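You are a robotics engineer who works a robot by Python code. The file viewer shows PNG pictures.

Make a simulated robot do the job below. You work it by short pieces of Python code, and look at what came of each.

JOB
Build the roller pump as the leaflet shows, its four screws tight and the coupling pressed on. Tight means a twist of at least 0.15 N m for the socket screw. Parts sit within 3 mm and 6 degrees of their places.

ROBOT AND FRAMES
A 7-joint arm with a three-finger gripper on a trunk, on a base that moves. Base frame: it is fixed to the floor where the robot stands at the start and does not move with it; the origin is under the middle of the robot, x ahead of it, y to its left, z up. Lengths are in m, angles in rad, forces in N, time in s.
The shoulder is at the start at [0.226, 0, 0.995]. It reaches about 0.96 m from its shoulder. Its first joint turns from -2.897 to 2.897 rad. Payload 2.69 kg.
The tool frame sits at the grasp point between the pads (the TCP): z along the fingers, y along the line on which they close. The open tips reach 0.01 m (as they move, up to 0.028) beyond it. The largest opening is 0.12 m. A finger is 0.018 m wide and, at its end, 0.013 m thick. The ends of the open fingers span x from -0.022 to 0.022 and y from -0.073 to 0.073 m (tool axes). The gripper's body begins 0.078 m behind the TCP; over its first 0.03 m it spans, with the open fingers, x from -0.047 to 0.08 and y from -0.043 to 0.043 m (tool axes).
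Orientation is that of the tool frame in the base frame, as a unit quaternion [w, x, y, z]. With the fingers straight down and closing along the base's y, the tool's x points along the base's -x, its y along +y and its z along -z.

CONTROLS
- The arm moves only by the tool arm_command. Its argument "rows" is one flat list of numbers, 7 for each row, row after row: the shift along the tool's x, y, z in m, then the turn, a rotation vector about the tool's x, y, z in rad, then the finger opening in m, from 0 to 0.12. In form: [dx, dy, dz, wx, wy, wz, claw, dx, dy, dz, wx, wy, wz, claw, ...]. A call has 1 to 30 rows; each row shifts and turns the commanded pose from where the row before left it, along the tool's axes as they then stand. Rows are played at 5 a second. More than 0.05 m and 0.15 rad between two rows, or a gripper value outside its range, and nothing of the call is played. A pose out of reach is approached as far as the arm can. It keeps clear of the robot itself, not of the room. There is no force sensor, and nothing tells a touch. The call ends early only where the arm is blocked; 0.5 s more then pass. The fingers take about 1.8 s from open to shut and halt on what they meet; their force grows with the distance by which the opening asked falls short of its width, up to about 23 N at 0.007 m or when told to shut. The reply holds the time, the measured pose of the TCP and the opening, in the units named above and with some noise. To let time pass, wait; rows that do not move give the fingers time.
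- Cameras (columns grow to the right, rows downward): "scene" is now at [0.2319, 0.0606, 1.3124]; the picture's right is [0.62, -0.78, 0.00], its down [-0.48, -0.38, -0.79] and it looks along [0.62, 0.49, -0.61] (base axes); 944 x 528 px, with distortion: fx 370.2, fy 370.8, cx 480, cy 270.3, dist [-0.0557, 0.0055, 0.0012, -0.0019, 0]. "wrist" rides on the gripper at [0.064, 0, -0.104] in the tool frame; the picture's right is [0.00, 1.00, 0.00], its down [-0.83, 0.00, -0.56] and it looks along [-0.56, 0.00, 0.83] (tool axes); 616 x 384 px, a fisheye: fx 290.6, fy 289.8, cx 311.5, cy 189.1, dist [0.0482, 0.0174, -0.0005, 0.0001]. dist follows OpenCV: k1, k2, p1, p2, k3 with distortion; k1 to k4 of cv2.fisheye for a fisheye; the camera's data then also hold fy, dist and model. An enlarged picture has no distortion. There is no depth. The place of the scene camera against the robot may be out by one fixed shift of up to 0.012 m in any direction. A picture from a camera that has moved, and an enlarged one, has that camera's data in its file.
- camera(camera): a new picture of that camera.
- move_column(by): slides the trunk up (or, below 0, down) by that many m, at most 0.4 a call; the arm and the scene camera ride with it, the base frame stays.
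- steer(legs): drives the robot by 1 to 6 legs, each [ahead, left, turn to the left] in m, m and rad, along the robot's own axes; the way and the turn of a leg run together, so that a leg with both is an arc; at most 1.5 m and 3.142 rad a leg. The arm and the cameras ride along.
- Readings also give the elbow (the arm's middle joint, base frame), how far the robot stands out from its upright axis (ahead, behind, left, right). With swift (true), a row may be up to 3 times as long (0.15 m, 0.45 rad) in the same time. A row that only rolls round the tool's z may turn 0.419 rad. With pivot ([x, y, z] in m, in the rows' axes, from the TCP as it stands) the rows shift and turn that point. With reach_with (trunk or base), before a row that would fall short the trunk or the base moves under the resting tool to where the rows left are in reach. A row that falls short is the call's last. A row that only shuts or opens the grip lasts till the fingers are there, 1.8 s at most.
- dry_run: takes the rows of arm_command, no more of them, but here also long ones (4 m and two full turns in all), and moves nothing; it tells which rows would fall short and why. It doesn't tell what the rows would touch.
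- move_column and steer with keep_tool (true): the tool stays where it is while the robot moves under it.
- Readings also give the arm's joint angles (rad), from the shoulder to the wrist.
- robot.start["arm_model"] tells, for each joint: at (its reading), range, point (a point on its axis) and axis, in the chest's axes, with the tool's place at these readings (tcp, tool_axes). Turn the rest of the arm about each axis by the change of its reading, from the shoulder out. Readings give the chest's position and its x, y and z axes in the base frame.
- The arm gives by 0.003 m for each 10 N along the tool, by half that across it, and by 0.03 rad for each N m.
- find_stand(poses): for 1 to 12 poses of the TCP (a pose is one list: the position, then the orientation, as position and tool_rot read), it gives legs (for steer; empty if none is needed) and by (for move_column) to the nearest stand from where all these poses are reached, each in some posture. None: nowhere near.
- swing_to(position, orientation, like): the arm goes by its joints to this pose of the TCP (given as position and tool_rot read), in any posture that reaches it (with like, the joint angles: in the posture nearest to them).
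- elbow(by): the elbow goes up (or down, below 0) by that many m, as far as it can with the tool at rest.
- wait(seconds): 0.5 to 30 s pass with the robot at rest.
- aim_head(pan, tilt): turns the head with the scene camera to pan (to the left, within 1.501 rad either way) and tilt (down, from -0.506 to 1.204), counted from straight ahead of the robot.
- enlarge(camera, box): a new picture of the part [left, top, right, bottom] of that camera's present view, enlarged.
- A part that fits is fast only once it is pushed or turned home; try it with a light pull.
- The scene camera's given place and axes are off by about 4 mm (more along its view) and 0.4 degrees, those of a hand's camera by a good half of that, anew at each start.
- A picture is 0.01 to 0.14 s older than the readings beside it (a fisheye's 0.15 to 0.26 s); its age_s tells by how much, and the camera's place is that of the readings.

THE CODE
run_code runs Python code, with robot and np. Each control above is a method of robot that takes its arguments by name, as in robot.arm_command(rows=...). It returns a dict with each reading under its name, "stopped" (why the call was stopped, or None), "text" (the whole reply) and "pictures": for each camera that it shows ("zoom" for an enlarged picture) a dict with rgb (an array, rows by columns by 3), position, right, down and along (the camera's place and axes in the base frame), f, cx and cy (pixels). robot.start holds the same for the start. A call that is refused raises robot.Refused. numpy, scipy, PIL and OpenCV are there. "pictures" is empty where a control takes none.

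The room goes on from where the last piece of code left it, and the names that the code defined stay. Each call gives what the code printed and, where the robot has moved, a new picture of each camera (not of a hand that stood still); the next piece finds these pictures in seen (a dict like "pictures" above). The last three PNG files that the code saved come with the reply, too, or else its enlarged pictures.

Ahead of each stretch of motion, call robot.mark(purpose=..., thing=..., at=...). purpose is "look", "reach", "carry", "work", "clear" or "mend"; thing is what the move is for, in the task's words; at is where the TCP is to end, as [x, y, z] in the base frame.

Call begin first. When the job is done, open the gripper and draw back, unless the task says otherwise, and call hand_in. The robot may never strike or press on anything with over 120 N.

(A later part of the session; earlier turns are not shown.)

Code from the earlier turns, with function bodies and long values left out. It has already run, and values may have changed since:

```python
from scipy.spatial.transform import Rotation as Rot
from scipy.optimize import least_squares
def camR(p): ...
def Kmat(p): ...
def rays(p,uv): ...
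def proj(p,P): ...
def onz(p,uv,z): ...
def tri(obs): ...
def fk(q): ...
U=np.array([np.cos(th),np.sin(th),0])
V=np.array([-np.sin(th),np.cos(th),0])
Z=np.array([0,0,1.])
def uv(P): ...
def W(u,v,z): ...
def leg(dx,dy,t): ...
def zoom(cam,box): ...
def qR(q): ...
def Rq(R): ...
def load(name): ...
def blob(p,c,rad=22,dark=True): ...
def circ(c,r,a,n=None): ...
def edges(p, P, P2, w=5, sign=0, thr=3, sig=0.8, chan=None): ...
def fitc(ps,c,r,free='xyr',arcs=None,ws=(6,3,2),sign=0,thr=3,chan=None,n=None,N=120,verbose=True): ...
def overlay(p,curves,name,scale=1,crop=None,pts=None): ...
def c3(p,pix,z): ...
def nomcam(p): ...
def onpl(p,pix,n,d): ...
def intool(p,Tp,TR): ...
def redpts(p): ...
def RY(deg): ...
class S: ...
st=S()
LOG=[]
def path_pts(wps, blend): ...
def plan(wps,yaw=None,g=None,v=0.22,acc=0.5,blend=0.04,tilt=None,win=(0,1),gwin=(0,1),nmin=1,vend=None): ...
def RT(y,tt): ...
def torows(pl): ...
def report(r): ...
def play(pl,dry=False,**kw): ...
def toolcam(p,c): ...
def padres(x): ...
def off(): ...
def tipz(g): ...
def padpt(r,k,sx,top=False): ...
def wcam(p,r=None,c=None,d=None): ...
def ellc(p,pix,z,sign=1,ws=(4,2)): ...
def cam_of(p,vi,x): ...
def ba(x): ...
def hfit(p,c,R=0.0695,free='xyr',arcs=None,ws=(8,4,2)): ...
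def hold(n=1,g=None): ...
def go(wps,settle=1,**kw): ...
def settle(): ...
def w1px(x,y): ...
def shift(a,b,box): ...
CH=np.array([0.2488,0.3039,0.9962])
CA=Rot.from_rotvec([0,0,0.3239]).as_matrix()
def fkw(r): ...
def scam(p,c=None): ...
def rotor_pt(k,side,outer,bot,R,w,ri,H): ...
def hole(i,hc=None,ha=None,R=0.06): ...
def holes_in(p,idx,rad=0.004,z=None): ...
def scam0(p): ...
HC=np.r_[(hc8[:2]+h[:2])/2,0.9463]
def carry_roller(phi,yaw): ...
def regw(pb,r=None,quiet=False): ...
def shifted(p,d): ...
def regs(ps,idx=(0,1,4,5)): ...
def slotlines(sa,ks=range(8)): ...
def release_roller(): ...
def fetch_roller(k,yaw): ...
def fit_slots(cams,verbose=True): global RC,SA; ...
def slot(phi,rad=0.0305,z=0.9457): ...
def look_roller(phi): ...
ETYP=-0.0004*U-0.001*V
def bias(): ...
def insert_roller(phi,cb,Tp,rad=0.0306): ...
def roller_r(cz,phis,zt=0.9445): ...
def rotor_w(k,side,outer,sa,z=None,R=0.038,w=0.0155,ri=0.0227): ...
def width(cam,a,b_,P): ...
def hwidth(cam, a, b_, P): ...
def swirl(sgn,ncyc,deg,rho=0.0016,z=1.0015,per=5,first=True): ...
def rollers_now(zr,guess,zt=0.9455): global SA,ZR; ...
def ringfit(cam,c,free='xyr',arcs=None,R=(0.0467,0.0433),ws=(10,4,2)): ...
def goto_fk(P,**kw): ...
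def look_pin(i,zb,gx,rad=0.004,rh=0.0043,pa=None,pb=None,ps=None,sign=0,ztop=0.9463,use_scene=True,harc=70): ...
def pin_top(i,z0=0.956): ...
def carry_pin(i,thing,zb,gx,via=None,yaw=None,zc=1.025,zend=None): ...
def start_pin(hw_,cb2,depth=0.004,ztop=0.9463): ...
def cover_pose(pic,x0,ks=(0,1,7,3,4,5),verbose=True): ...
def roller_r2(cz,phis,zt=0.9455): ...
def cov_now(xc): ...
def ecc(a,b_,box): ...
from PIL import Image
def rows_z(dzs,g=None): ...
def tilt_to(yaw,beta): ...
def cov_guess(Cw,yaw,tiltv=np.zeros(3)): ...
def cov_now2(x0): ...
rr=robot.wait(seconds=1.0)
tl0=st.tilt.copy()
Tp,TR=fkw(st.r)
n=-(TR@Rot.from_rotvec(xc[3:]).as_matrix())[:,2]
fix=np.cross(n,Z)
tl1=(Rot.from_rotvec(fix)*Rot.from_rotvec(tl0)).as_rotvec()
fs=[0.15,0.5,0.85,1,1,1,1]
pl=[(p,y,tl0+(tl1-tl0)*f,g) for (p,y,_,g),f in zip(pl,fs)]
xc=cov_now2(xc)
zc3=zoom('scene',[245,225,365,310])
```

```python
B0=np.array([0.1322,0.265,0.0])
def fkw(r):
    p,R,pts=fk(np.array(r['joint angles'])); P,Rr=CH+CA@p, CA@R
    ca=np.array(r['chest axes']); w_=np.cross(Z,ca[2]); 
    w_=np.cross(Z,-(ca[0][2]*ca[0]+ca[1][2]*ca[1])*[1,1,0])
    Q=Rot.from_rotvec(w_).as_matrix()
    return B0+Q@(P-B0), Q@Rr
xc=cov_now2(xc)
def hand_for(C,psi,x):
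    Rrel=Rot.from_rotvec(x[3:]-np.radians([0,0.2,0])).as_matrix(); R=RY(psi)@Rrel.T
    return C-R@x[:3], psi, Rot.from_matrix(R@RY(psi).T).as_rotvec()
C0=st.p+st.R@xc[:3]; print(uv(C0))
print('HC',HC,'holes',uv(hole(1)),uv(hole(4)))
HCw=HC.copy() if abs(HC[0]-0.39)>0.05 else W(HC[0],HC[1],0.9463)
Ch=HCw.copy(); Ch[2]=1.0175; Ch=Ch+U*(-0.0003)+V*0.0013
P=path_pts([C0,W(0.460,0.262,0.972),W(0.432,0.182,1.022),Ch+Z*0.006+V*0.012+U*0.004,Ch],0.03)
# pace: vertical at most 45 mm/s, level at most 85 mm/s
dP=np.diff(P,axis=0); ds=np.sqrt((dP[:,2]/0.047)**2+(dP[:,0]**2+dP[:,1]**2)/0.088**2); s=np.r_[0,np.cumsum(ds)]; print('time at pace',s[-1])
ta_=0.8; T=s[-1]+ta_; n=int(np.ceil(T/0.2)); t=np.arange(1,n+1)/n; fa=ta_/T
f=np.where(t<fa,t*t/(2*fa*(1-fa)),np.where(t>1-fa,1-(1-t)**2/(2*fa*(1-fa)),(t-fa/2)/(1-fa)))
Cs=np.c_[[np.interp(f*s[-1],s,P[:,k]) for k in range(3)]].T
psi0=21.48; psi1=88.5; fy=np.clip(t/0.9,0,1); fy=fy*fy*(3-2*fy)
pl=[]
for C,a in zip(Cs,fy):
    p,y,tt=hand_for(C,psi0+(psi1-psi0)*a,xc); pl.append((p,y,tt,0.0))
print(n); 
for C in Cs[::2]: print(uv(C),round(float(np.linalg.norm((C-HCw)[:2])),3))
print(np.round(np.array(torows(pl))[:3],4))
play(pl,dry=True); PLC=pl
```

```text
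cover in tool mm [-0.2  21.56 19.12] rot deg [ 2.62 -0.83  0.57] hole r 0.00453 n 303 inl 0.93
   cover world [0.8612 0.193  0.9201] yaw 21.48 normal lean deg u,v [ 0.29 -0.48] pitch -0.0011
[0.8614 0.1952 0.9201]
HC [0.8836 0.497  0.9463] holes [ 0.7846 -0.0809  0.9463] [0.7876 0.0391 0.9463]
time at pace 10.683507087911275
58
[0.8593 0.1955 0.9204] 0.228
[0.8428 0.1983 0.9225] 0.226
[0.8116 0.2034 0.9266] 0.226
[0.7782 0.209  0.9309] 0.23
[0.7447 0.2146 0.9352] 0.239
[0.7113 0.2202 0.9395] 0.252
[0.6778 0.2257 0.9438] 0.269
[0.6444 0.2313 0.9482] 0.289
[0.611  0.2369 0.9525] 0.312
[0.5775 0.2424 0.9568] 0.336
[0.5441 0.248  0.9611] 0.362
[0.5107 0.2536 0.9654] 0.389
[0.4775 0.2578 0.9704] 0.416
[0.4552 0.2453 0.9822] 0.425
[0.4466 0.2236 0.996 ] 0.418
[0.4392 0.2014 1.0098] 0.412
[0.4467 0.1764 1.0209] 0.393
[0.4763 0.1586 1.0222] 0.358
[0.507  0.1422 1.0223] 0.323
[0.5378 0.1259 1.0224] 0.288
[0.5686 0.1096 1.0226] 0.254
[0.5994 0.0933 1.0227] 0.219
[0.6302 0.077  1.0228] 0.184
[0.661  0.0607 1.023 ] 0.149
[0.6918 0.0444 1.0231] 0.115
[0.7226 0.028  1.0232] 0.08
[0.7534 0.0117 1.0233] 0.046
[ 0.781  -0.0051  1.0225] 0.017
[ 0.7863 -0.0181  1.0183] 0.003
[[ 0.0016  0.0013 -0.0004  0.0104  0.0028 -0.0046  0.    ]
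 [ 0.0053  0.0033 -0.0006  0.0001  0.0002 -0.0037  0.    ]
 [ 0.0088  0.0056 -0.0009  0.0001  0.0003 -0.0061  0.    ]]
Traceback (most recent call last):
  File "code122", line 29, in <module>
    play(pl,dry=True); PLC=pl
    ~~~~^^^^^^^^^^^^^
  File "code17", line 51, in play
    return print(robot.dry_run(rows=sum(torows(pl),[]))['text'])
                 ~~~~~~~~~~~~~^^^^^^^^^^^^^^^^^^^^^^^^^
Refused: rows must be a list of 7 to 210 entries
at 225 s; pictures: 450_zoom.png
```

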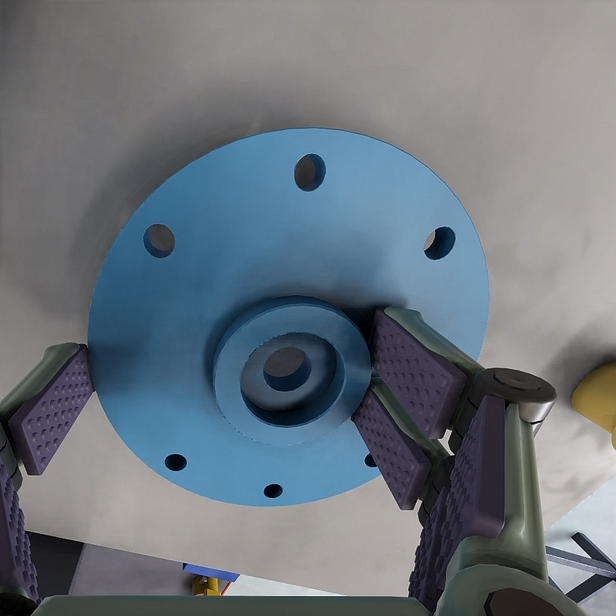

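```python
B0=np.array([0.534,0.313,0]); BASE0=np.array([0.1322,0.265,0.0])
def fkw(r):
    p,R,pts=fk(np.array(r['joint angles'])); P,Rr=CH+CA@p, CA@R
    ca=np.array(r['chest axes'])
    w_=np.cross(Z,-(ca[0][2]*ca[0]+ca[1][2]*ca[1])*[1,1,0])
    Q=Rot.from_rotvec(w_).as_matrix()
    return BASE0+Q@(P-BASE0), Q@Rr
print('HC',uv(HC),'holes',uv(hole(1)),uv(hole(4)),'cmd',uv(st.p)); print(np.round(CA,4))
xc=cov_now2(xc)
C0=st.p+st.R@xc[:3]; print(uv(C0))
Ch=HC.copy(); Ch[2]=1.0175; Ch=Ch+U*(-0.0003)+V*0.0013
P=path_pts([C0,W(0.460,0.262,0.972),W(0.432,0.182,1.022),Ch+Z*0.006+V*0.012+U*0.004,Ch],0.03)
dP=np.diff(P,axis=0); ds=np.sqrt((dP[:,2]/0.047)**2+(dP[:,0]**2+dP[:,1]**2)/0.088**2); s=np.r_[0,np.cumsum(ds)]; print('time at pace',s[-1])
ta_=0.9; T=s[-1]+ta_; n=int(np.ceil(T/0.2)); t=np.arange(1,n+1)/n; fa=ta_/T
f=np.where(t<fa,t*t/(2*fa*(1-fa)),np.where(t>1-fa,1-(1-t)**2/(2*fa*(1-fa)),(t-fa/2)/(1-fa)))
Cs=np.c_[[np.interp(f*s[-1],s,P[:,k]) for k in range(3)]].T
psi0=21.48; psi1=88.5; fy=np.clip(t/0.95,0,1); fy=fy*fy*(3-2*fy)
pl=[]
for i,(C,a) in enumerate(zip(Cs,fy)):
    p,y,tt=hand_for(C,psi0+(psi1-psi0)*a,xc)
    k=min(1,(i+1)/5); p0_,y0_,t0_=hand_for(C0,psi0,xc)
    pl.append((p+(1-k)*(st.p-p0_),y+(1-k)*(st.yaw-y0_),tt+(1-k)*(st.tilt-t0_),0.0))
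print(n)
for C in Cs[::2]: print(uv(C),round(float(np.linalg.norm((C-HC)[:2])),3))
print(np.round(np.array(torows(pl)),4))
play(pl,dry=True); PLC=pl
```

```text
HC [0.3901 0.0623 0.9463] holes [0.3886 0.0023 0.9463] [0.3916 0.1223 0.9463] cmd [0.4739 0.2574 0.938 ]
[[ 0.948  -0.3183  0.    ]
 [ 0.3183  0.948   0.    ]
 [ 0.      0.      1.    ]]
cover in tool mm [-0.2  21.56 19.12] rot deg [ 2.62 -0.83  0.57] hole r 0.00453 n 303 inl 0.93
   cover world [0.4652 0.2762 0.9201] yaw 21.48 normal lean deg u,v [ 0.29 -0.48] pitch -0.0011
[0.4654 0.2784 0.9201]
time at pace 3.9451049611193465
25
[0.4653 0.2781 0.9211] 0.228
[0.4645 0.2756 0.9288] 0.226
[0.4629 0.2708 0.9441] 0.221
[0.4602 0.2628 0.9618] 0.212
[0.4556 0.2494 0.9783] 0.198
[0.4485 0.2293 0.9925] 0.177
[0.441  0.2076 1.006 ] 0.154
[0.4323 0.1831 1.0176] 0.128
[0.4214 0.1525 1.0224] 0.095
[0.4099 0.1204 1.0229] 0.061
[0.3986 0.089  1.0229] 0.028
[0.3916 0.0691 1.0199] 0.007
[0.3898 0.0636 1.0175] 0.001
[[ 0.0001 -0.0001 -0.001   0.0022  0.0008 -0.0067  0.    ]
 [ 0.0003 -0.0005 -0.003   0.0024  0.0014 -0.0181  0.    ]
 [ 0.0005 -0.0009 -0.0049  0.0025  0.0019 -0.0284  0.    ]
 [ 0.0008 -0.0012 -0.0069  0.0027  0.0024 -0.0377  0.    ]
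 [ 0.0011 -0.0015 -0.0087  0.0028  0.0028 -0.0459  0.    ]
 [ 0.0017 -0.002  -0.009   0.0009  0.0024 -0.0525  0.    ]
 [ 0.0026 -0.0025 -0.0088  0.001   0.0027 -0.0586  0.    ]
 [ 0.0039 -0.0031 -0.0086  0.0011  0.0029 -0.0637  0.    ]
 [ 0.0054 -0.0037 -0.0081  0.0012  0.0031 -0.0678  0.    ]
 [ 0.0074 -0.0041 -0.0075  0.0013  0.0033 -0.0708  0.    ]
 [ 0.009  -0.0041 -0.0068  0.0013  0.0033 -0.0728  0.    ]
 [ 0.0093 -0.0033 -0.0067  0.0013  0.0034 -0.0737  0.    ]
 [ 0.0095 -0.0025 -0.0067  0.0013  0.0034 -0.0735  0.    ]
 [ 0.0104 -0.0018 -0.0063  0.0013  0.0033 -0.0724  0.    ]
 [ 0.0123 -0.0012 -0.0051  0.0012  0.0032 -0.0701  0.    ]
 [ 0.0142 -0.0003 -0.0033  0.0012  0.0031 -0.0669  0.    ]
 [ 0.0154  0.0007 -0.001   0.0011  0.0029 -0.0626  0.    ]
 [ 0.0157  0.0017  0.0001  0.001   0.0026 -0.0572  0.    ]
 [ 0.0157  0.0027  0.0002  0.0009  0.0023 -0.0508  0.    ]
 [ 0.0157  0.0035  0.0002  0.0008  0.002  -0.0433  0.    ]
 [ 0.015   0.004   0.0007  0.0006  0.0016 -0.0348  0.    ]
 [ 0.0116  0.0035  0.0015  0.0004  0.0012 -0.0253  0.    ]
 [ 0.0077  0.0024  0.0021  0.0003  0.0007 -0.0147  0.    ]
 [ 0.0041  0.0012  0.0019  0.0001  0.0002 -0.0034  0.    ]
 [ 0.0013  0.0004  0.0007  0.      0.      0.      0.    ]]
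every row is in reach
at 225 s; pictures: scene, wrist, 451_zoom.png
```

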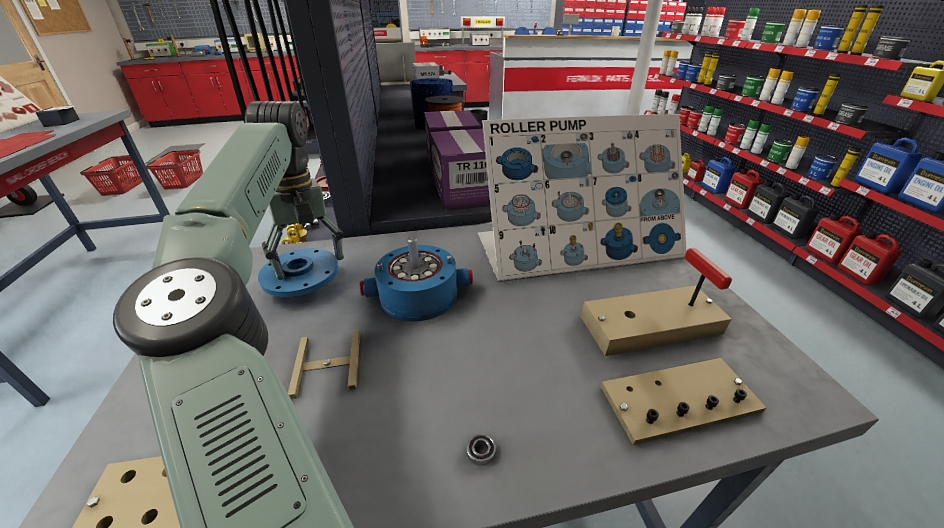

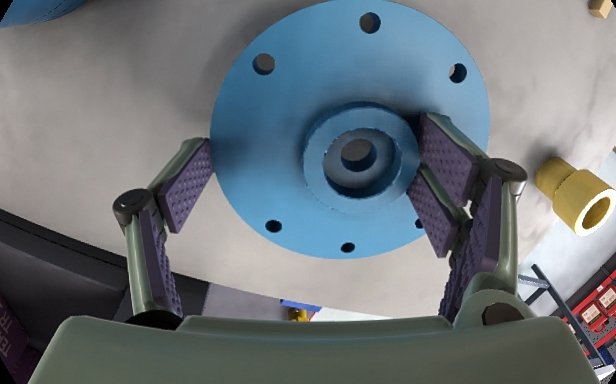

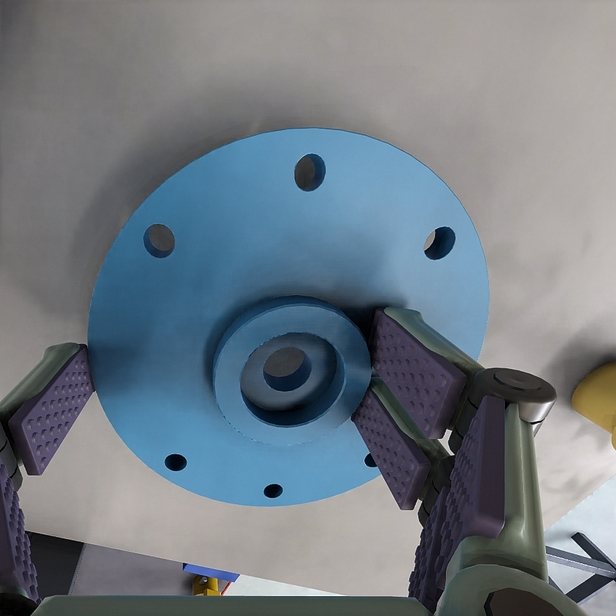

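```python
robot.mark(purpose='carry',thing='cover',at=[float(x) for x in PLC[-1][0]])
r=play(PLC+[PLC[-1]]*3)
xc=cov_now2(xc); Image.fromarray(CP['rgb']).save('a.png')
zw=zoom('wrist',[305,105,405,205]); Image.fromarray(zw['rgb']).save('b.png')
zs_=zoom('scene',[345,205,495,325]); Image.fromarray(zs_['rgb']).save('c.png')
```

```text
t 230.9 cmd [0.4122 0.0634 1.0356] yaw 88.5 | fk-cmd mm [-0.1 -1.4 -2.1] read-cmd [ 0.1 -1.1 -0.8] rot mrad [3.5 1.4 0.5] grip 0.097
   q [-0.557, 1.96, 1.377, 1.072, 1.264, 1.946, 0.97] elbow [0.1262 0.2282 1.1424] chest [0.2506, 0.3058, 0.9959] 
cover in tool mm [-0.15 21.54 19.21] rot deg [ 2.47 -0.87  0.63] hole r 0.00451 n 285 inl 0.91
   cover world [0.3897 0.0622 1.0153] yaw 88.48 normal lean deg u,v [ 0.23 -0.04] pitch -0.0011
at 231 s; pictures: scene, wrist, a.png, b.png, c.png
```

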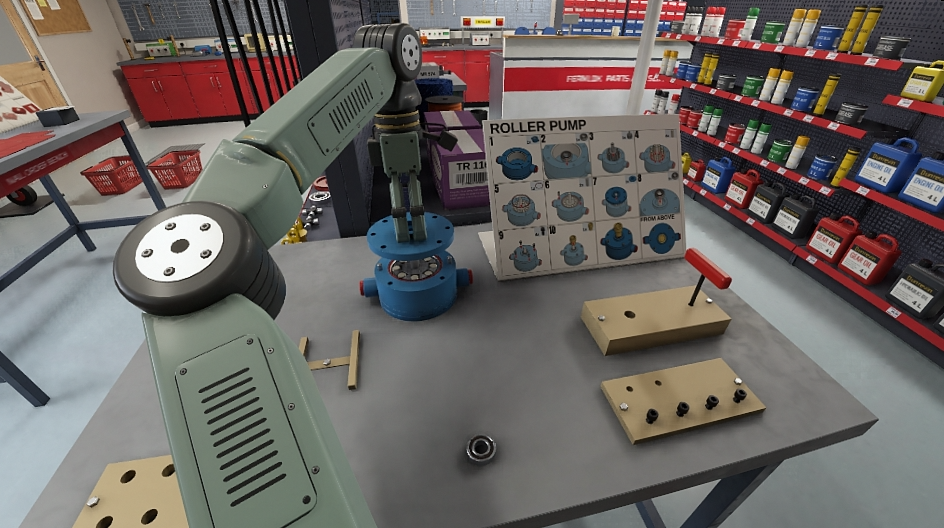

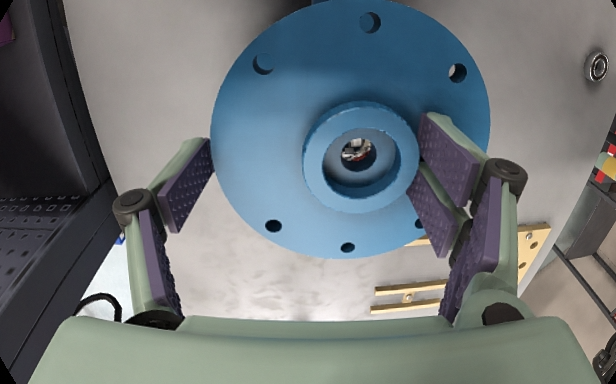

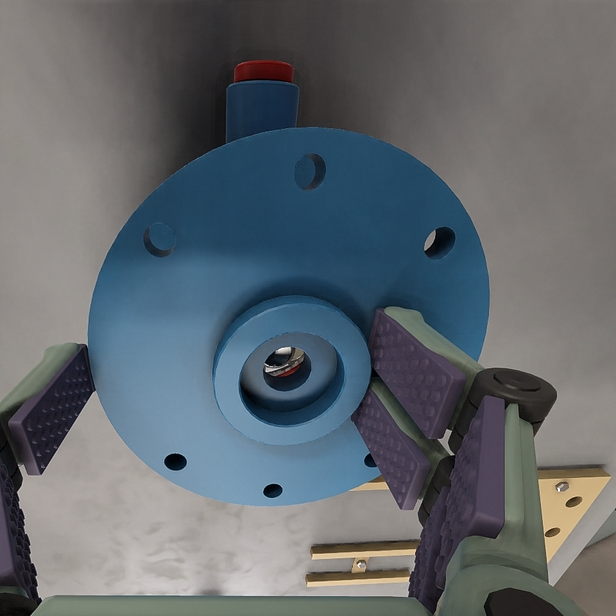

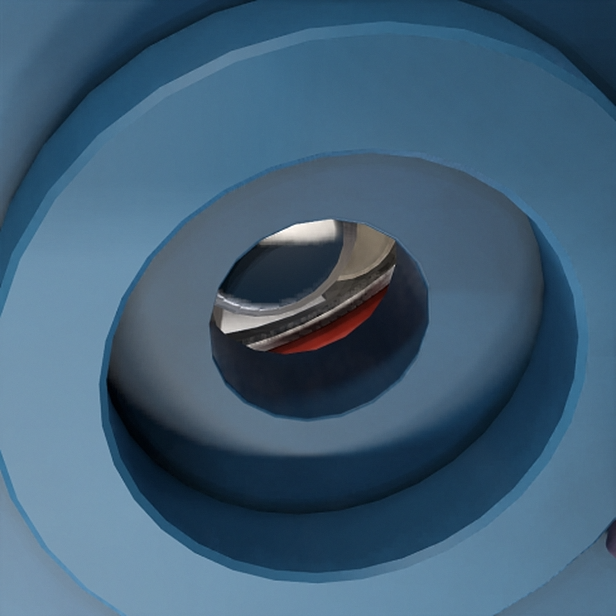

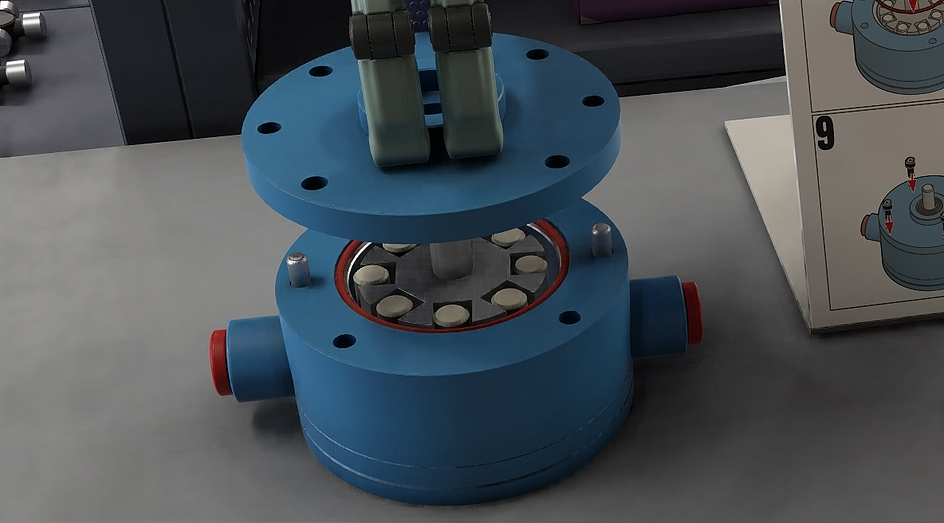

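```python
cw=wcam(zw); Tp,TR=fkw(st.r); Cw=Tp+TR@xc[:3]
for nm,pix,z in (('flat edge',[(218,293),(240,301),(265,303),(290,299),(315,285),(335,262),(343,235)],1.0005),('outer edge',[(216,304),(240,313),(270,315),(300,308),(325,291),(347,265),(357,238)],0.9995)):
    Pp=uv(onz(cw,np.array(pix,float),z))[:,:2]
    s_=least_squares(lambda c:np.linalg.norm(Pp-c[:2],axis=1)-c[2],[0.39,0.062,0.007]); print(nm,s_.x,np.round(s_.fun*1e3,2))
Pp=uv(onz(cw,np.array([(250,347),(275,353),(305,350),(335,340),(360,322),(385,293),(396,262)],float),Cw[2]-0.0115))[:,:2]
s_=least_squares(lambda c:np.linalg.norm(Pp-c[:2],axis=1)-c[2],[0.39,0.062,0.009]); print('hole bottom',s_.x,np.round(s_.fun*1e3,2))
Pp=uv(onz(cw,np.array([(210,330),(235,268),(280,230),(335,219),(390,237),(427,290),(415,362),(360,410),(300,420),(240,395)],float),Cw[2]))[:,:2]
s_=least_squares(lambda c:np.linalg.norm(Pp-c[:2],axis=1)-c[2],[0.39,0.062,0.009]); print('hole top',s_.x,np.round(s_.fun*1e3,2), 'cover',uv(Cw))
sc=scam(zs_)
print('scene cover holes',uv(onz(sc,np.array([(269,127.5),(314,183),(557,161.5),(593,101),(537,54),(321,71)],float),Cw[2])))
print('scene housing holes',uv(onz(sc,np.array([(344,341.5),(569,317.5)],float),0.9463)),uv(hole(5)),uv(hole(0)))
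print('dowel tops',uv(onz(sc,np.array([(297,257),(601,227)],float),0.958)))
print(st.r['head pan, tilt'],st.r['chest axes'])
```

```text
flat edge [0.3914 0.061  0.0068] [ 0.09 -0.06 -0.1   0.03  0.05  0.07 -0.07]
outer edge [0.3911 0.0615 0.0079] [ 0.01 -0.03 -0.01  0.08 -0.05 -0.01  0.02]
hole bottom [0.3897 0.0619 0.009 ] [-0.05  0.08 -0.01  0.03 -0.08  0.03  0.  ]
hole top [0.3894 0.0624 0.0089] [ 0.   -0.11  0.14  0.1  -0.07 -0.13  0.02  0.11  0.02 -0.09] cover [0.3897 0.0622 1.0153]
scene cover holes [[0.3913 0.1214 1.0153]
 [0.3485 0.1051 1.0153]
 [0.346  0.0201 1.0153]
 [0.3873 0.0015 1.0153]
 [0.4299 0.0182 1.0153]
 [0.4324 0.1026 1.0153]]
scene housing holes [[0.3471 0.1041 0.9463]
 [0.3451 0.0198 0.9463]] [0.3488 0.1058 0.9463] [0.3466 0.021  0.9463]
dowel tops [[0.3899 0.12   0.958 ]
 [0.3871 0.0011 0.958 ]]
[-0.201, 0.621] [[0.948, 0.3183, -0.0011], [-0.3183, 0.948, 0.0], [0.0011, 0.0003, 1.0]]
at 231 s; pictures: none, as the robot has not moved
```

```python
def cov_rows(steps):
    # steps: (du,dv,dz in mm, dyaw deg) increments of the cover's centre
    C=st.p+st.R@xc[:3]; R=st.R.copy(); y=st.yaw; pl=[]
    for du,dv,dz,dy in steps:
        C=C+(U*du+V*dv+Z*dz)*1e-3; R=Rot.from_rotvec(Z*np.radians(dy)).as_matrix()@R; y=y+dy
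        pl.append((C-R@xc[:3],y,Rot.from_matrix(R@RY(y).T).as_rotvec(),st.g))
    return pl
pl=cov_rows([(0.9,-0.3,0,0.25),(0.4,-0.2,-1,0),(0,0,-2,0),(0,0,-3,0),(0,0,-3,0),(0,0,-3,0),(0,0,-2,0),(0,0,0,0),(0,0,0,0),(0,0,0,0)])
robot.mark(purpose='carry',thing='cover',at=[float(x) for x in pl[-1][0]])
r=play(pl)
xc=cov_now2(xc); 
zw=zoom('wrist',[305,105,405,205]); Image.fromarray(zw['rgb']).save('b.png')
zs_=zoom('scene',[345,205,495,325]); Image.fromarray(zs_['rgb']).save('c.png')
```

```text
t 233.0 cmd [0.4135 0.063  1.0216] yaw 88.8 | fk-cmd mm [ 0.3 -1.4 -1.1] read-cmd [ 1.8 -0.4 -2. ] rot mrad [4.2 3.2 5.8] grip 0.097
   q [-0.564, 1.943, 1.386, 1.094, 1.269, 1.927, 0.953] elbow [0.1241 0.2281 1.1344] chest [0.2507, 0.3058, 0.9959] 
cover in tool mm [-0.14 21.55 19.22] rot deg [ 2.49 -0.89  0.65] hole r 0.0045 n 300 inl 0.90
   cover world [0.3914 0.0616 1.0024] yaw 89.00 normal lean deg u,v [ 0.32 -0.1 ] pitch -0.0012
at 233 s; pictures: scene, wrist, b.png, c.png
```

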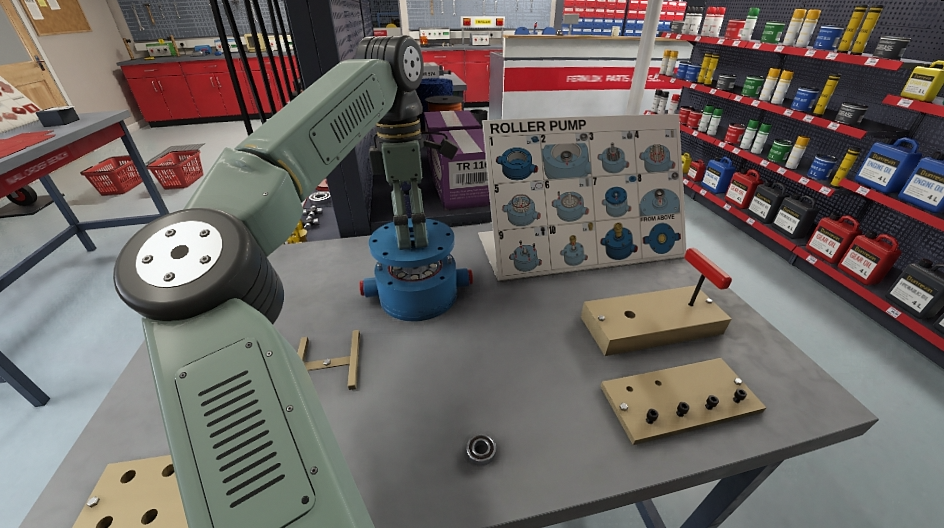

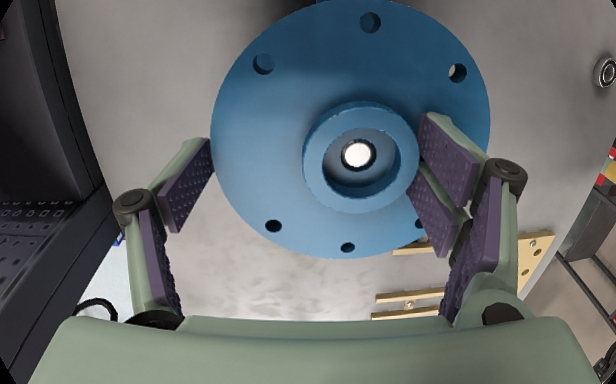

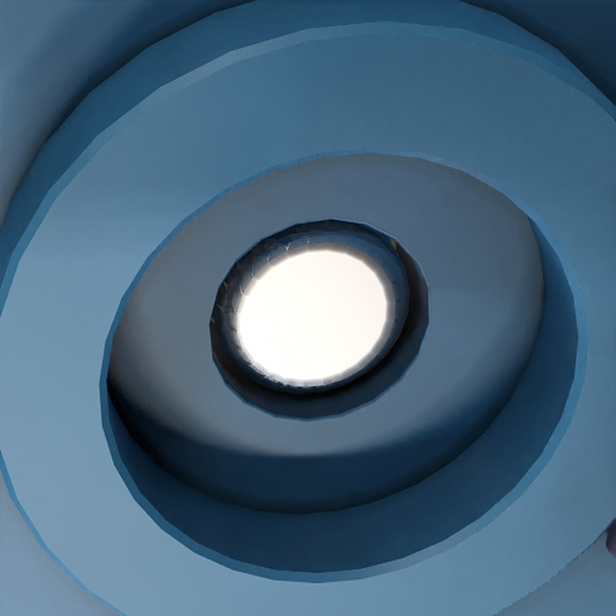

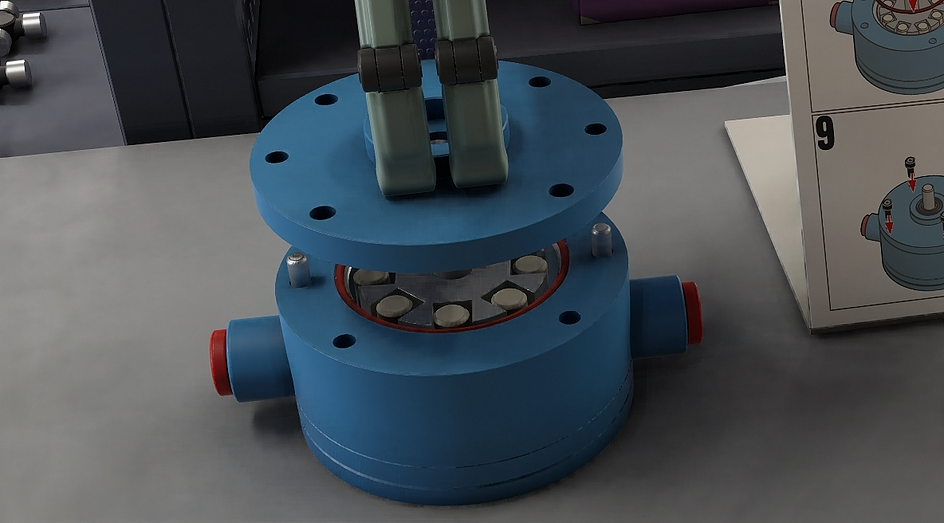

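```python
pl=cov_rows([(0,0,-2,-0.15),(-0.2,0,-4.5,0),(-0.2,0,-6.5,0),(0,0,-7,0),(0,0,-6,0),(0,0,-3.5,0),(0,0,-1.2,0),(0,0,0,0),(0,0,0,0),(0,0,0,0)])
robot.mark(purpose='carry',thing='cover',at=[float(x) for x in pl[-1][0]])
r=play(pl)
xc=cov_now2(xc); 
zw=zoom('wrist',[335,0,405,60]); Image.fromarray(zw['rgb']).save('b.png')
zw2=zoom('wrist',[305,105,405,205]); Image.fromarray(zw2['rgb']).save('a.png')
zs_=zoom('scene',[345,205,495,325]); Image.fromarray(zs_['rgb']).save('c.png')
```

```text
t 235.1 cmd [0.4131 0.0629 0.9909] yaw 88.6 | fk-cmd mm [-0.3 -1.8 -0.7] read-cmd [ 0.7 -0.3 -0.3] rot mrad [-1.   3.6 -0. ] grip 0.097
   q [-0.595, 1.899, 1.396, 1.169, 1.281, 1.88, 0.932] elbow [0.1274 0.2434 1.1205] chest [0.2506, 0.3058, 0.9959] 
cover in tool mm [-0.13 21.56 19.24] rot deg [ 2.49 -0.93  0.66] hole r 0.00452 n 308 inl 0.91
   cover world [0.3904 0.0612 0.9721] yaw 88.51 normal lean deg u,v [0.34 0.15] pitch -0.0011
at 235 s; pictures: scene, wrist, b.png, a.png, c.png
```

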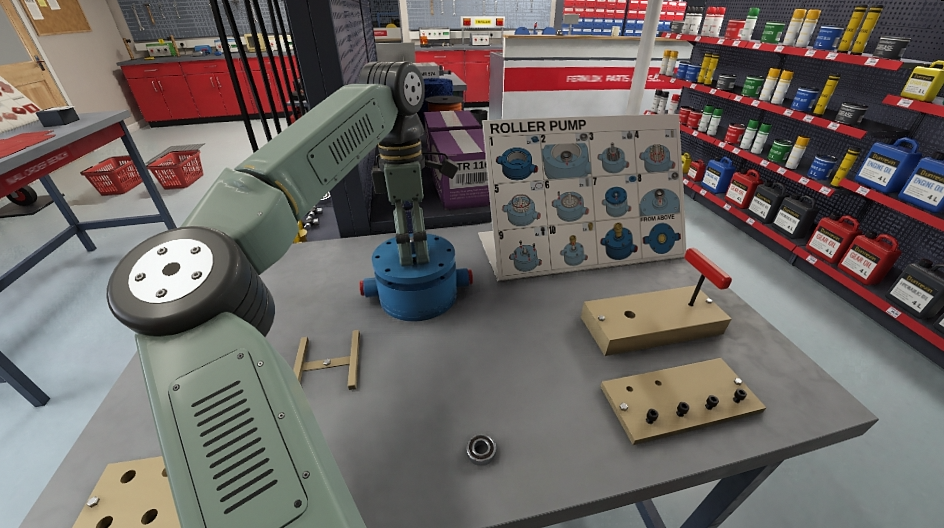

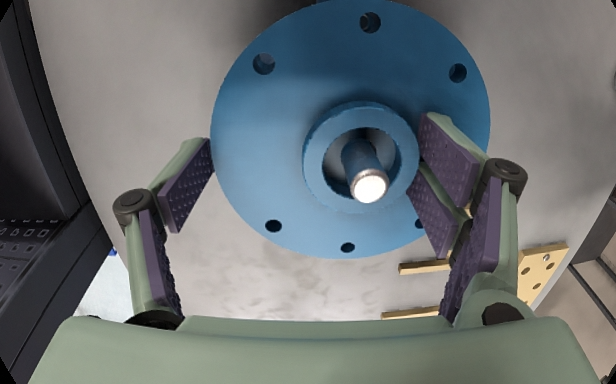

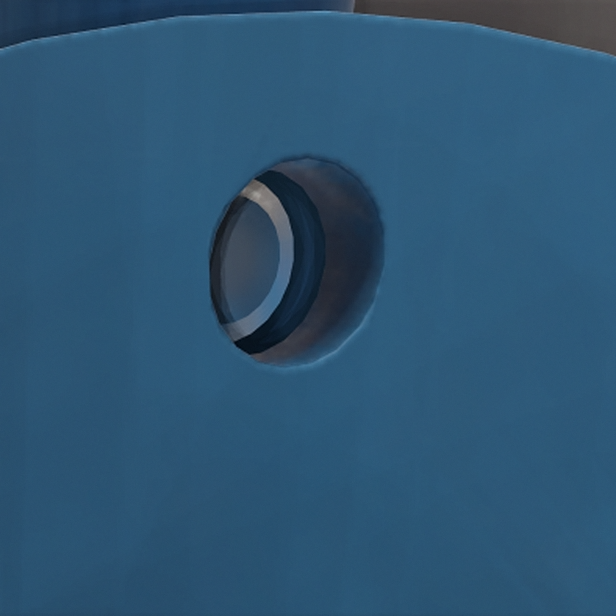

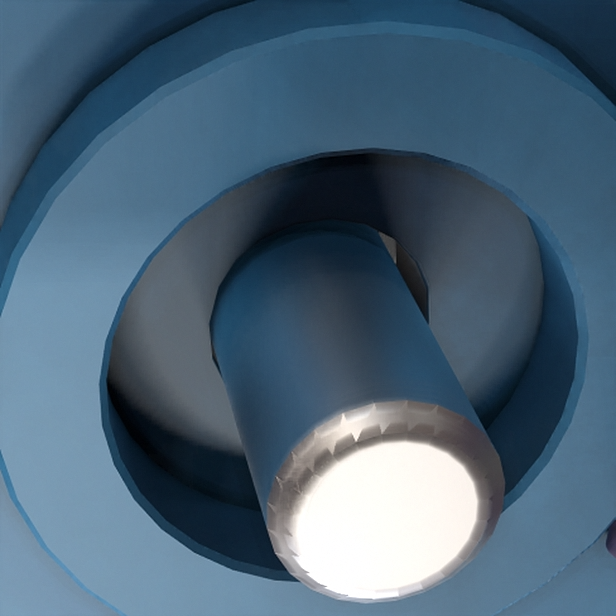

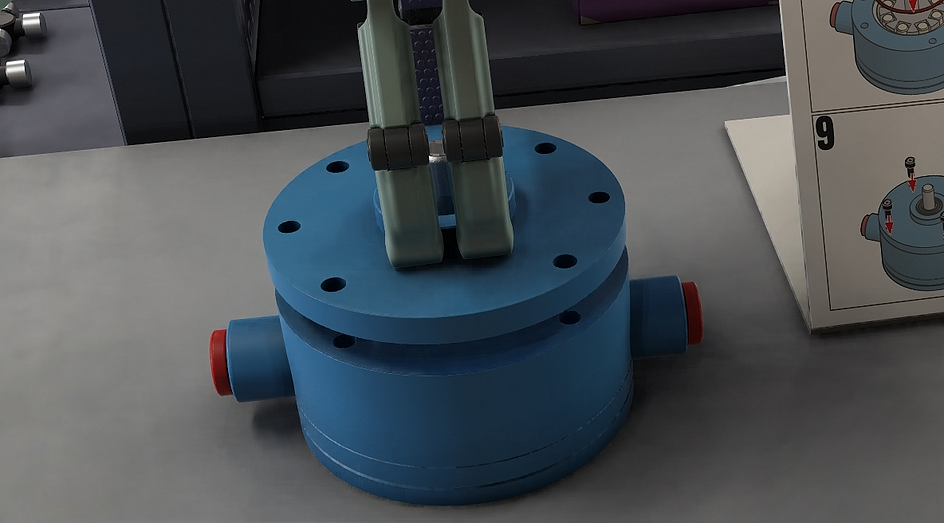

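```python
Tp,TR=fkw(st.r); Cw=Tp+TR@xc[:3]
def cfit(cam,pix,z,r0,fixr=False):
    Pp=uv(onz(cam,np.array(pix,float),z))[:,:2]; c0=Pp.mean(0)
    if fixr: s_=least_squares(lambda c:np.linalg.norm(Pp-c[:2],axis=1)-r0,fixr); return np.r_[s_.x,r0]
    s_=least_squares(lambda c:np.linalg.norm(Pp-c[:2],axis=1)-c[2],[c0[0],c0[1],r0]); return s_.x
c1=wcam(zw); c2=wcam(zw2)
ht=cfit(c1,[(209,270),(222,215),(260,172),(305,156),(355,174),(384,230),(372,300),(335,350),(285,368),(235,343)],Cw[2],0.0045); print('hole top',ht*1e3)
print('hole bottom',cfit(c1,[(270,169),(300,186),(320,220),(325,260),(312,305),(285,340),(250,355)],Cw[2]-0.0115,0.0045,list(ht[:2]))*1e3)
print('dowel flat',cfit(c1,[(243,195),(265,208),(279,240),(277,280),(255,312),(225,326)],0.958,0.0028,list(ht[:2]))*1e3,cfit(c1,[(243,195),(265,208),(279,240),(277,280),(255,312),(225,326)],0.958,0.0028)*1e3)
print('dowel ring',cfit(c1,[(253,178),(280,198),(294,240),(290,285),(265,325),(235,342)],0.9575,0.0034,list(ht[:2]))*1e3)
print('shaft top',cfit(c2,[(293,535),(310,485),(355,450),(410,440),(460,460),(479,500),(462,550),(415,583),(355,591),(310,570)],1.0005,0.0065)*1e3,'cover',uv(Cw))
sc=scam(zs_)
ch_=uv(onz(sc,np.array([(289,227),(333,284.5),(565,261),(599,197.5),(545,148.5),(338,167)],float),Cw[2])); print(ch_,ch_.mean(0))
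```

```text
hole top [388.5986   1.2229   4.367 ]
hole bottom [388.8603   1.2501   4.5   ]
dowel flat [388.8549   1.1204   2.8   ] [389.2043   1.1048   3.0779]
dowel ring [388.448    1.1393   3.4   ]
shaft top [391.045   61.7865   6.0731] cover [0.3904 0.0612 0.9721]
[[0.39   0.1209 0.9721]
 [0.3479 0.1046 0.9721]
 [0.3459 0.0198 0.9721]
 [0.3871 0.0013 0.9721]
 [0.429  0.018  0.9721]
 [0.4312 0.1021 0.9721]] [0.3885 0.0611 0.9721]
at 235 s; pictures: none, as the robot has not moved
```

```python
pl=cov_rows([(0.2,0,-1.5,0),(0,0,-2,0),(0,0,-2.5,0),(0,0,-3,0),(0,0,-3,0),(0,0,-3,0),(0,0,-2,0),(0,0,-1.5,0),(0,0,0,0)])
robot.mark(purpose='carry',thing='cover',at=[float(x) for x in pl[-1][0]])
r=play(pl)
xc=cov_now2(xc); 
zw=zoom('wrist',[335,0,405,60]); Image.fromarray(zw['rgb']).save('b.png')
zs_=zoom('scene',[345,205,495,325]); Image.fromarray(zs_['rgb']).save('c.png')
```

```text
t 237.2 cmd [0.4133 0.0629 0.9724] yaw 88.6 | fk-cmd mm [-0.8 -1.3  3.2] read-cmd [-0.3  0.4  4.2] rot mrad [-1.9 -3.8 -2.1] grip 0.097
   q [-0.611, 1.878, 1.403, 1.206, 1.293, 1.852, 0.922] elbow [0.1283 0.251  1.1132] chest [0.2501, 0.3044, 0.9969] 
cover in tool mm [-0.07 21.53 19.35] rot deg [ 2.45 -0.99  0.7 ] hole r 0.00452 n 305 inl 0.94
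   cover world [0.3902 0.0617 0.9572] yaw 88.35 normal lean deg u,v [-0.05  0.15] pitch -0.0003
at 237 s; pictures: scene, wrist, b.png, c.png
```

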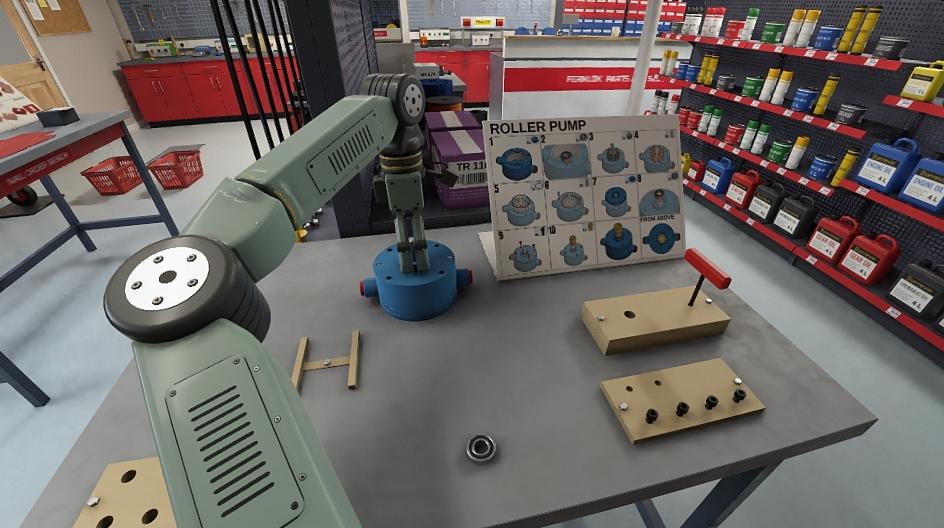

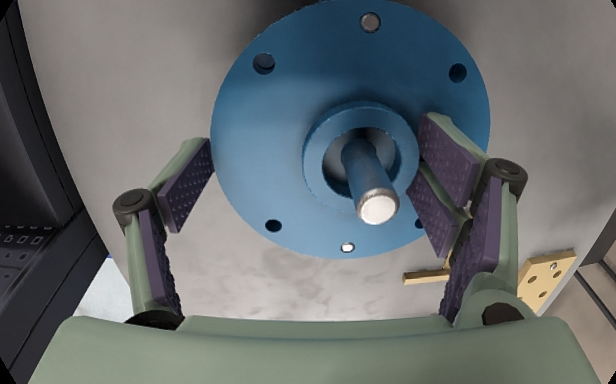

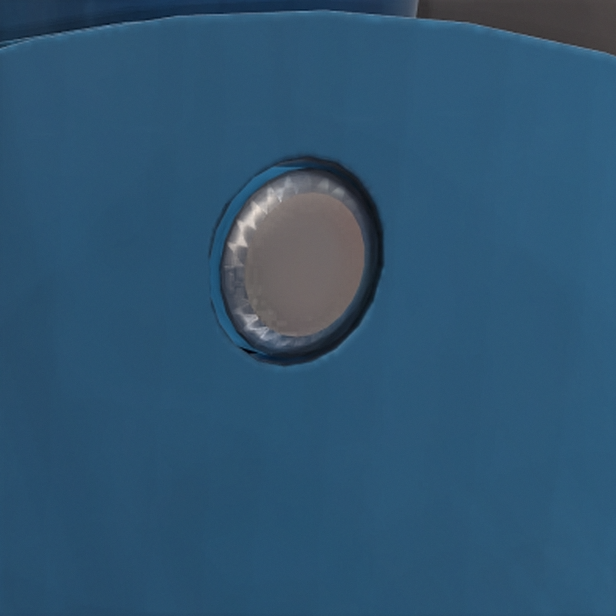

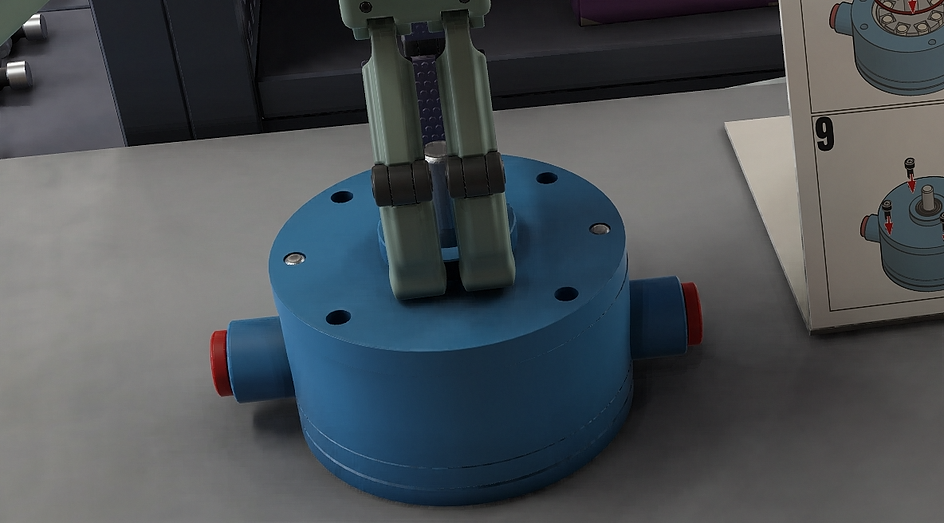

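```python
zbr=zoom('scene',[451,428,511,468]); Image.fromarray(zbr['rgb']).save('a.png')
zl=zoom('scene',[590,175,690,275]); Image.fromarray(zl['rgb']).save('b.png')
zl2=zoom('scene',[492,222,612,282]); Image.fromarray(zl2['rgb']).save('c.png')
sb=scam(zbr)
cB,rB=fitc(sb,W(0.077,0.010,0.8915),0.0146,free='xy',sign=1,ws=(25,10,4,2))
cB2,rB2=fitc(sb,cB,0.0146,free='xyr',sign=1,ws=(4,2))
```

```text
uvz [0.0774 0.0101 0.8915] r 0.01460 n 109 med 0.21 inl 0.97
uvz [0.0774 0.0101 0.8915] r 0.01462 n 108 med 0.21 inl 0.97
at 237 s; pictures: a.png, b.png, c.png
```

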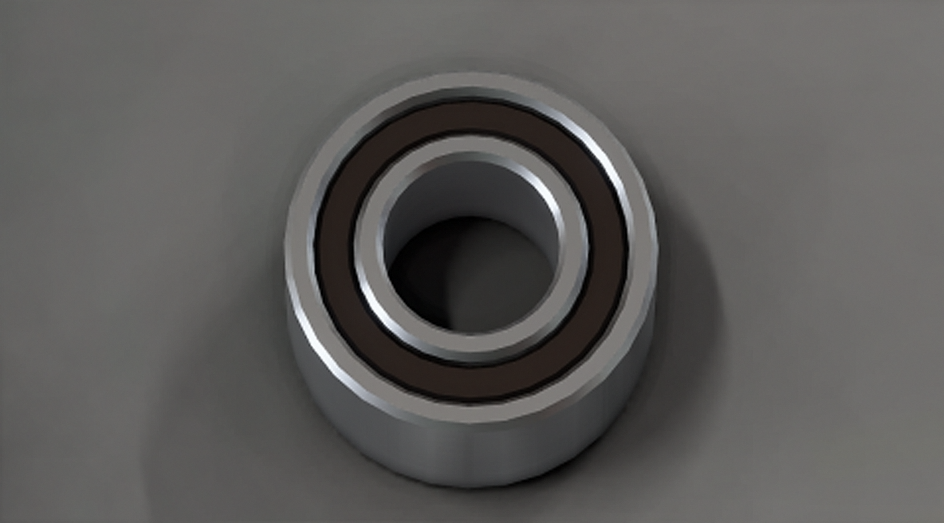

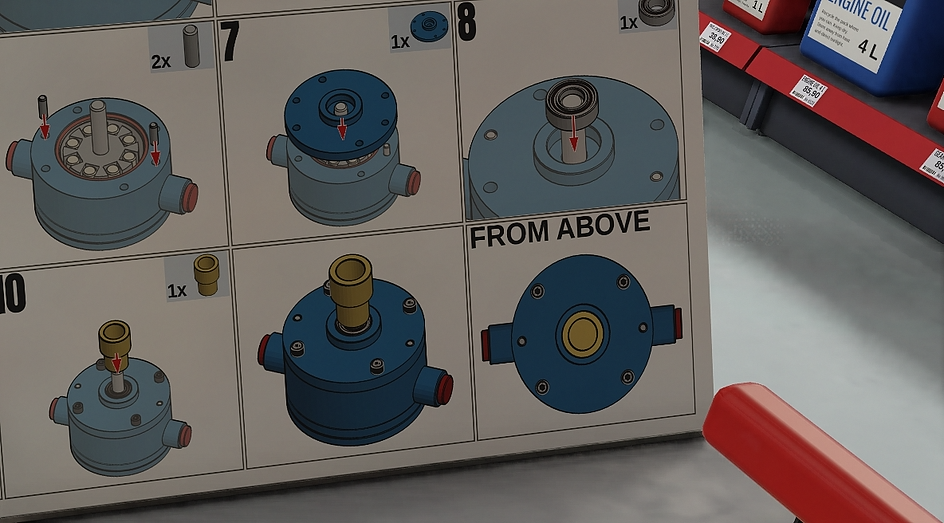

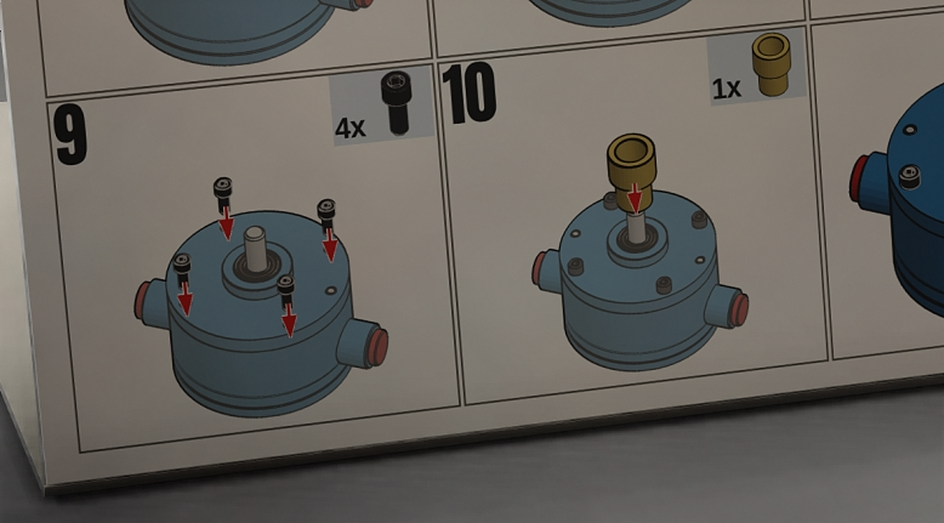

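```python
print(ETYP, ETYP@U, ETYP@V)
PB=cB.copy(); PB[2]=0.9165; PB=PB-ETYP*[1,1,0]
rel=[(st.p+Z*0.002,st.yaw,st.tilt,0.101),(st.p+Z*0.005,st.yaw,st.tilt,0.108)]
sv=(st.p.copy(),st.g)
st.p,st.g=rel[-1][0].copy(),0.108
pl2=plan([np.r_[st.p[:2],1.045],W(0.30,0.045,1.045),np.r_[PB[:2],0.975],PB],yaw=88.6,tilt=[0,0,0],g=0.050,blend=[0.025,0.06,0.035],v=0.22,acc=0.45,win=(0.2,0.7),gwin=(0.35,0.8))
st.p,st.g=sv
pl=rel+pl2
for q in pl: print(uv(q[0]),round(q[3],3))
print(robot.dry_run(rows=sum(torows(pl),[]))['text']); PLB=pl
```

```text
[-0.0001 -0.0011 -0.    ] -0.0004000000000000001 -0.001
[0.4133 0.0629 0.9744] 0.101
[0.4133 0.0629 0.9774] 0.108
[0.4133 0.0629 0.9862] 0.108
[0.4133 0.0629 1.0125] 0.108
[0.3952 0.0601 1.0445] 0.108
[0.3523 0.0533 1.045 ] 0.108
[0.3095 0.0466 1.0419] 0.104
[0.2674 0.04   1.0339] 0.094
[0.2262 0.0337 1.0217] 0.084
[0.1852 0.0275 1.0088] 0.074
[0.1442 0.0212 0.9959] 0.064
[0.1034 0.015  0.9825] 0.054
[0.0789 0.0113 0.9515] 0.05
[0.0778 0.0111 0.9253] 0.05
[0.0778 0.0111 0.9165] 0.05
every row is in reach
at 237 s; pictures: scene, wrist
```

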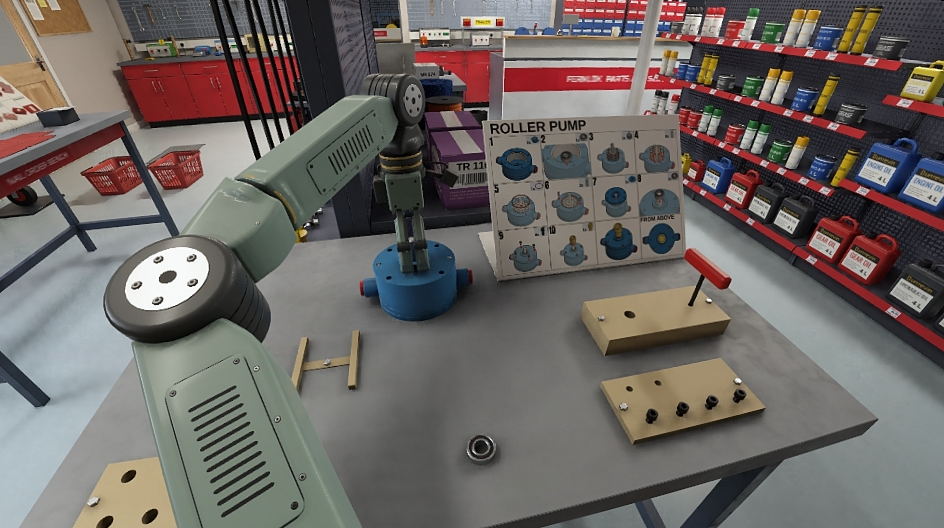

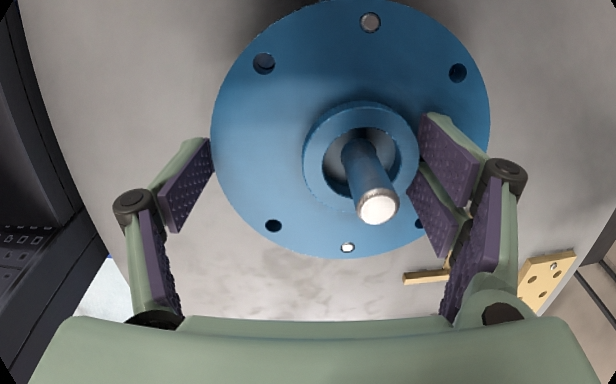

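```python
robot.mark(purpose='clear',thing='cover',at=[float(x) for x in st.p+Z*0.07])
r=play(hold(1,0.108)); print(r['grip_width'])
if r['grip_width']>0.104:
    robot.mark(purpose='reach',thing='bearing',at=[float(x) for x in PB])
    r=go([np.r_[st.p[:2],1.045],W(0.30,0.045,1.045),np.r_[PB[:2],0.98],PB],yaw=88.6,tilt=[0,0,0],g=0.052,blend=[0.025,0.06,0.035],v=0.21,acc=0.35,win=(0.2,0.7),gwin=(0.35,0.8),settle=3)
    zw=zoom('wrist',[240,80,384,200]); Image.fromarray(zw['rgb']).save('a.png')
    Tp,TR=fkw(st.r); cb,_=fitc(wcam(zw),cB,0.0146,free='xyz',sign=1,ws=(20,8,3,2)); print('in tool',TR.T@(cb-Tp))
    zs_=zoom('scene',[345,205,495,325]); Image.fromarray(zs_['rgb']).save('c.png')
```

```text
t 238.4 cmd [0.4133 0.0629 0.9724] yaw 88.6 | fk-cmd mm [-1.3 -0.8 -1.7] read-cmd [ 0.1 -1.  -0.7] rot mrad [-1.9 -1.  -1.8] grip 0.1081
   q [-0.614, 1.871, 1.407, 1.213, 1.295, 1.847, 0.92] elbow [0.1254 0.2504 1.1081] chest [0.2499, 0.3043, 0.9969] 
0.1081
t 242.1 cmd [0.0778 0.0111 0.9165] yaw 88.6 | fk-cmd mm [-0.5 -0.7 -0.7] read-cmd [-0.5  0.6 -2. ] rot mrad [ 0.4  1.1 -1.2] grip 0.0519
   q [-1.089, 1.899, 1.101, 2.471, 1.004, 1.585, 0.129] elbow [0.0101 0.367  1.1252] chest [0.2498, 0.3048, 0.9947] 
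uvz [0.0781 0.0075 0.898 ] r 0.01460 n 113 med 0.15 inl 1.00
in tool [ 0.0028 -0.0008  0.0178]
at 242 s; pictures: scene, wrist, a.png, c.png
```

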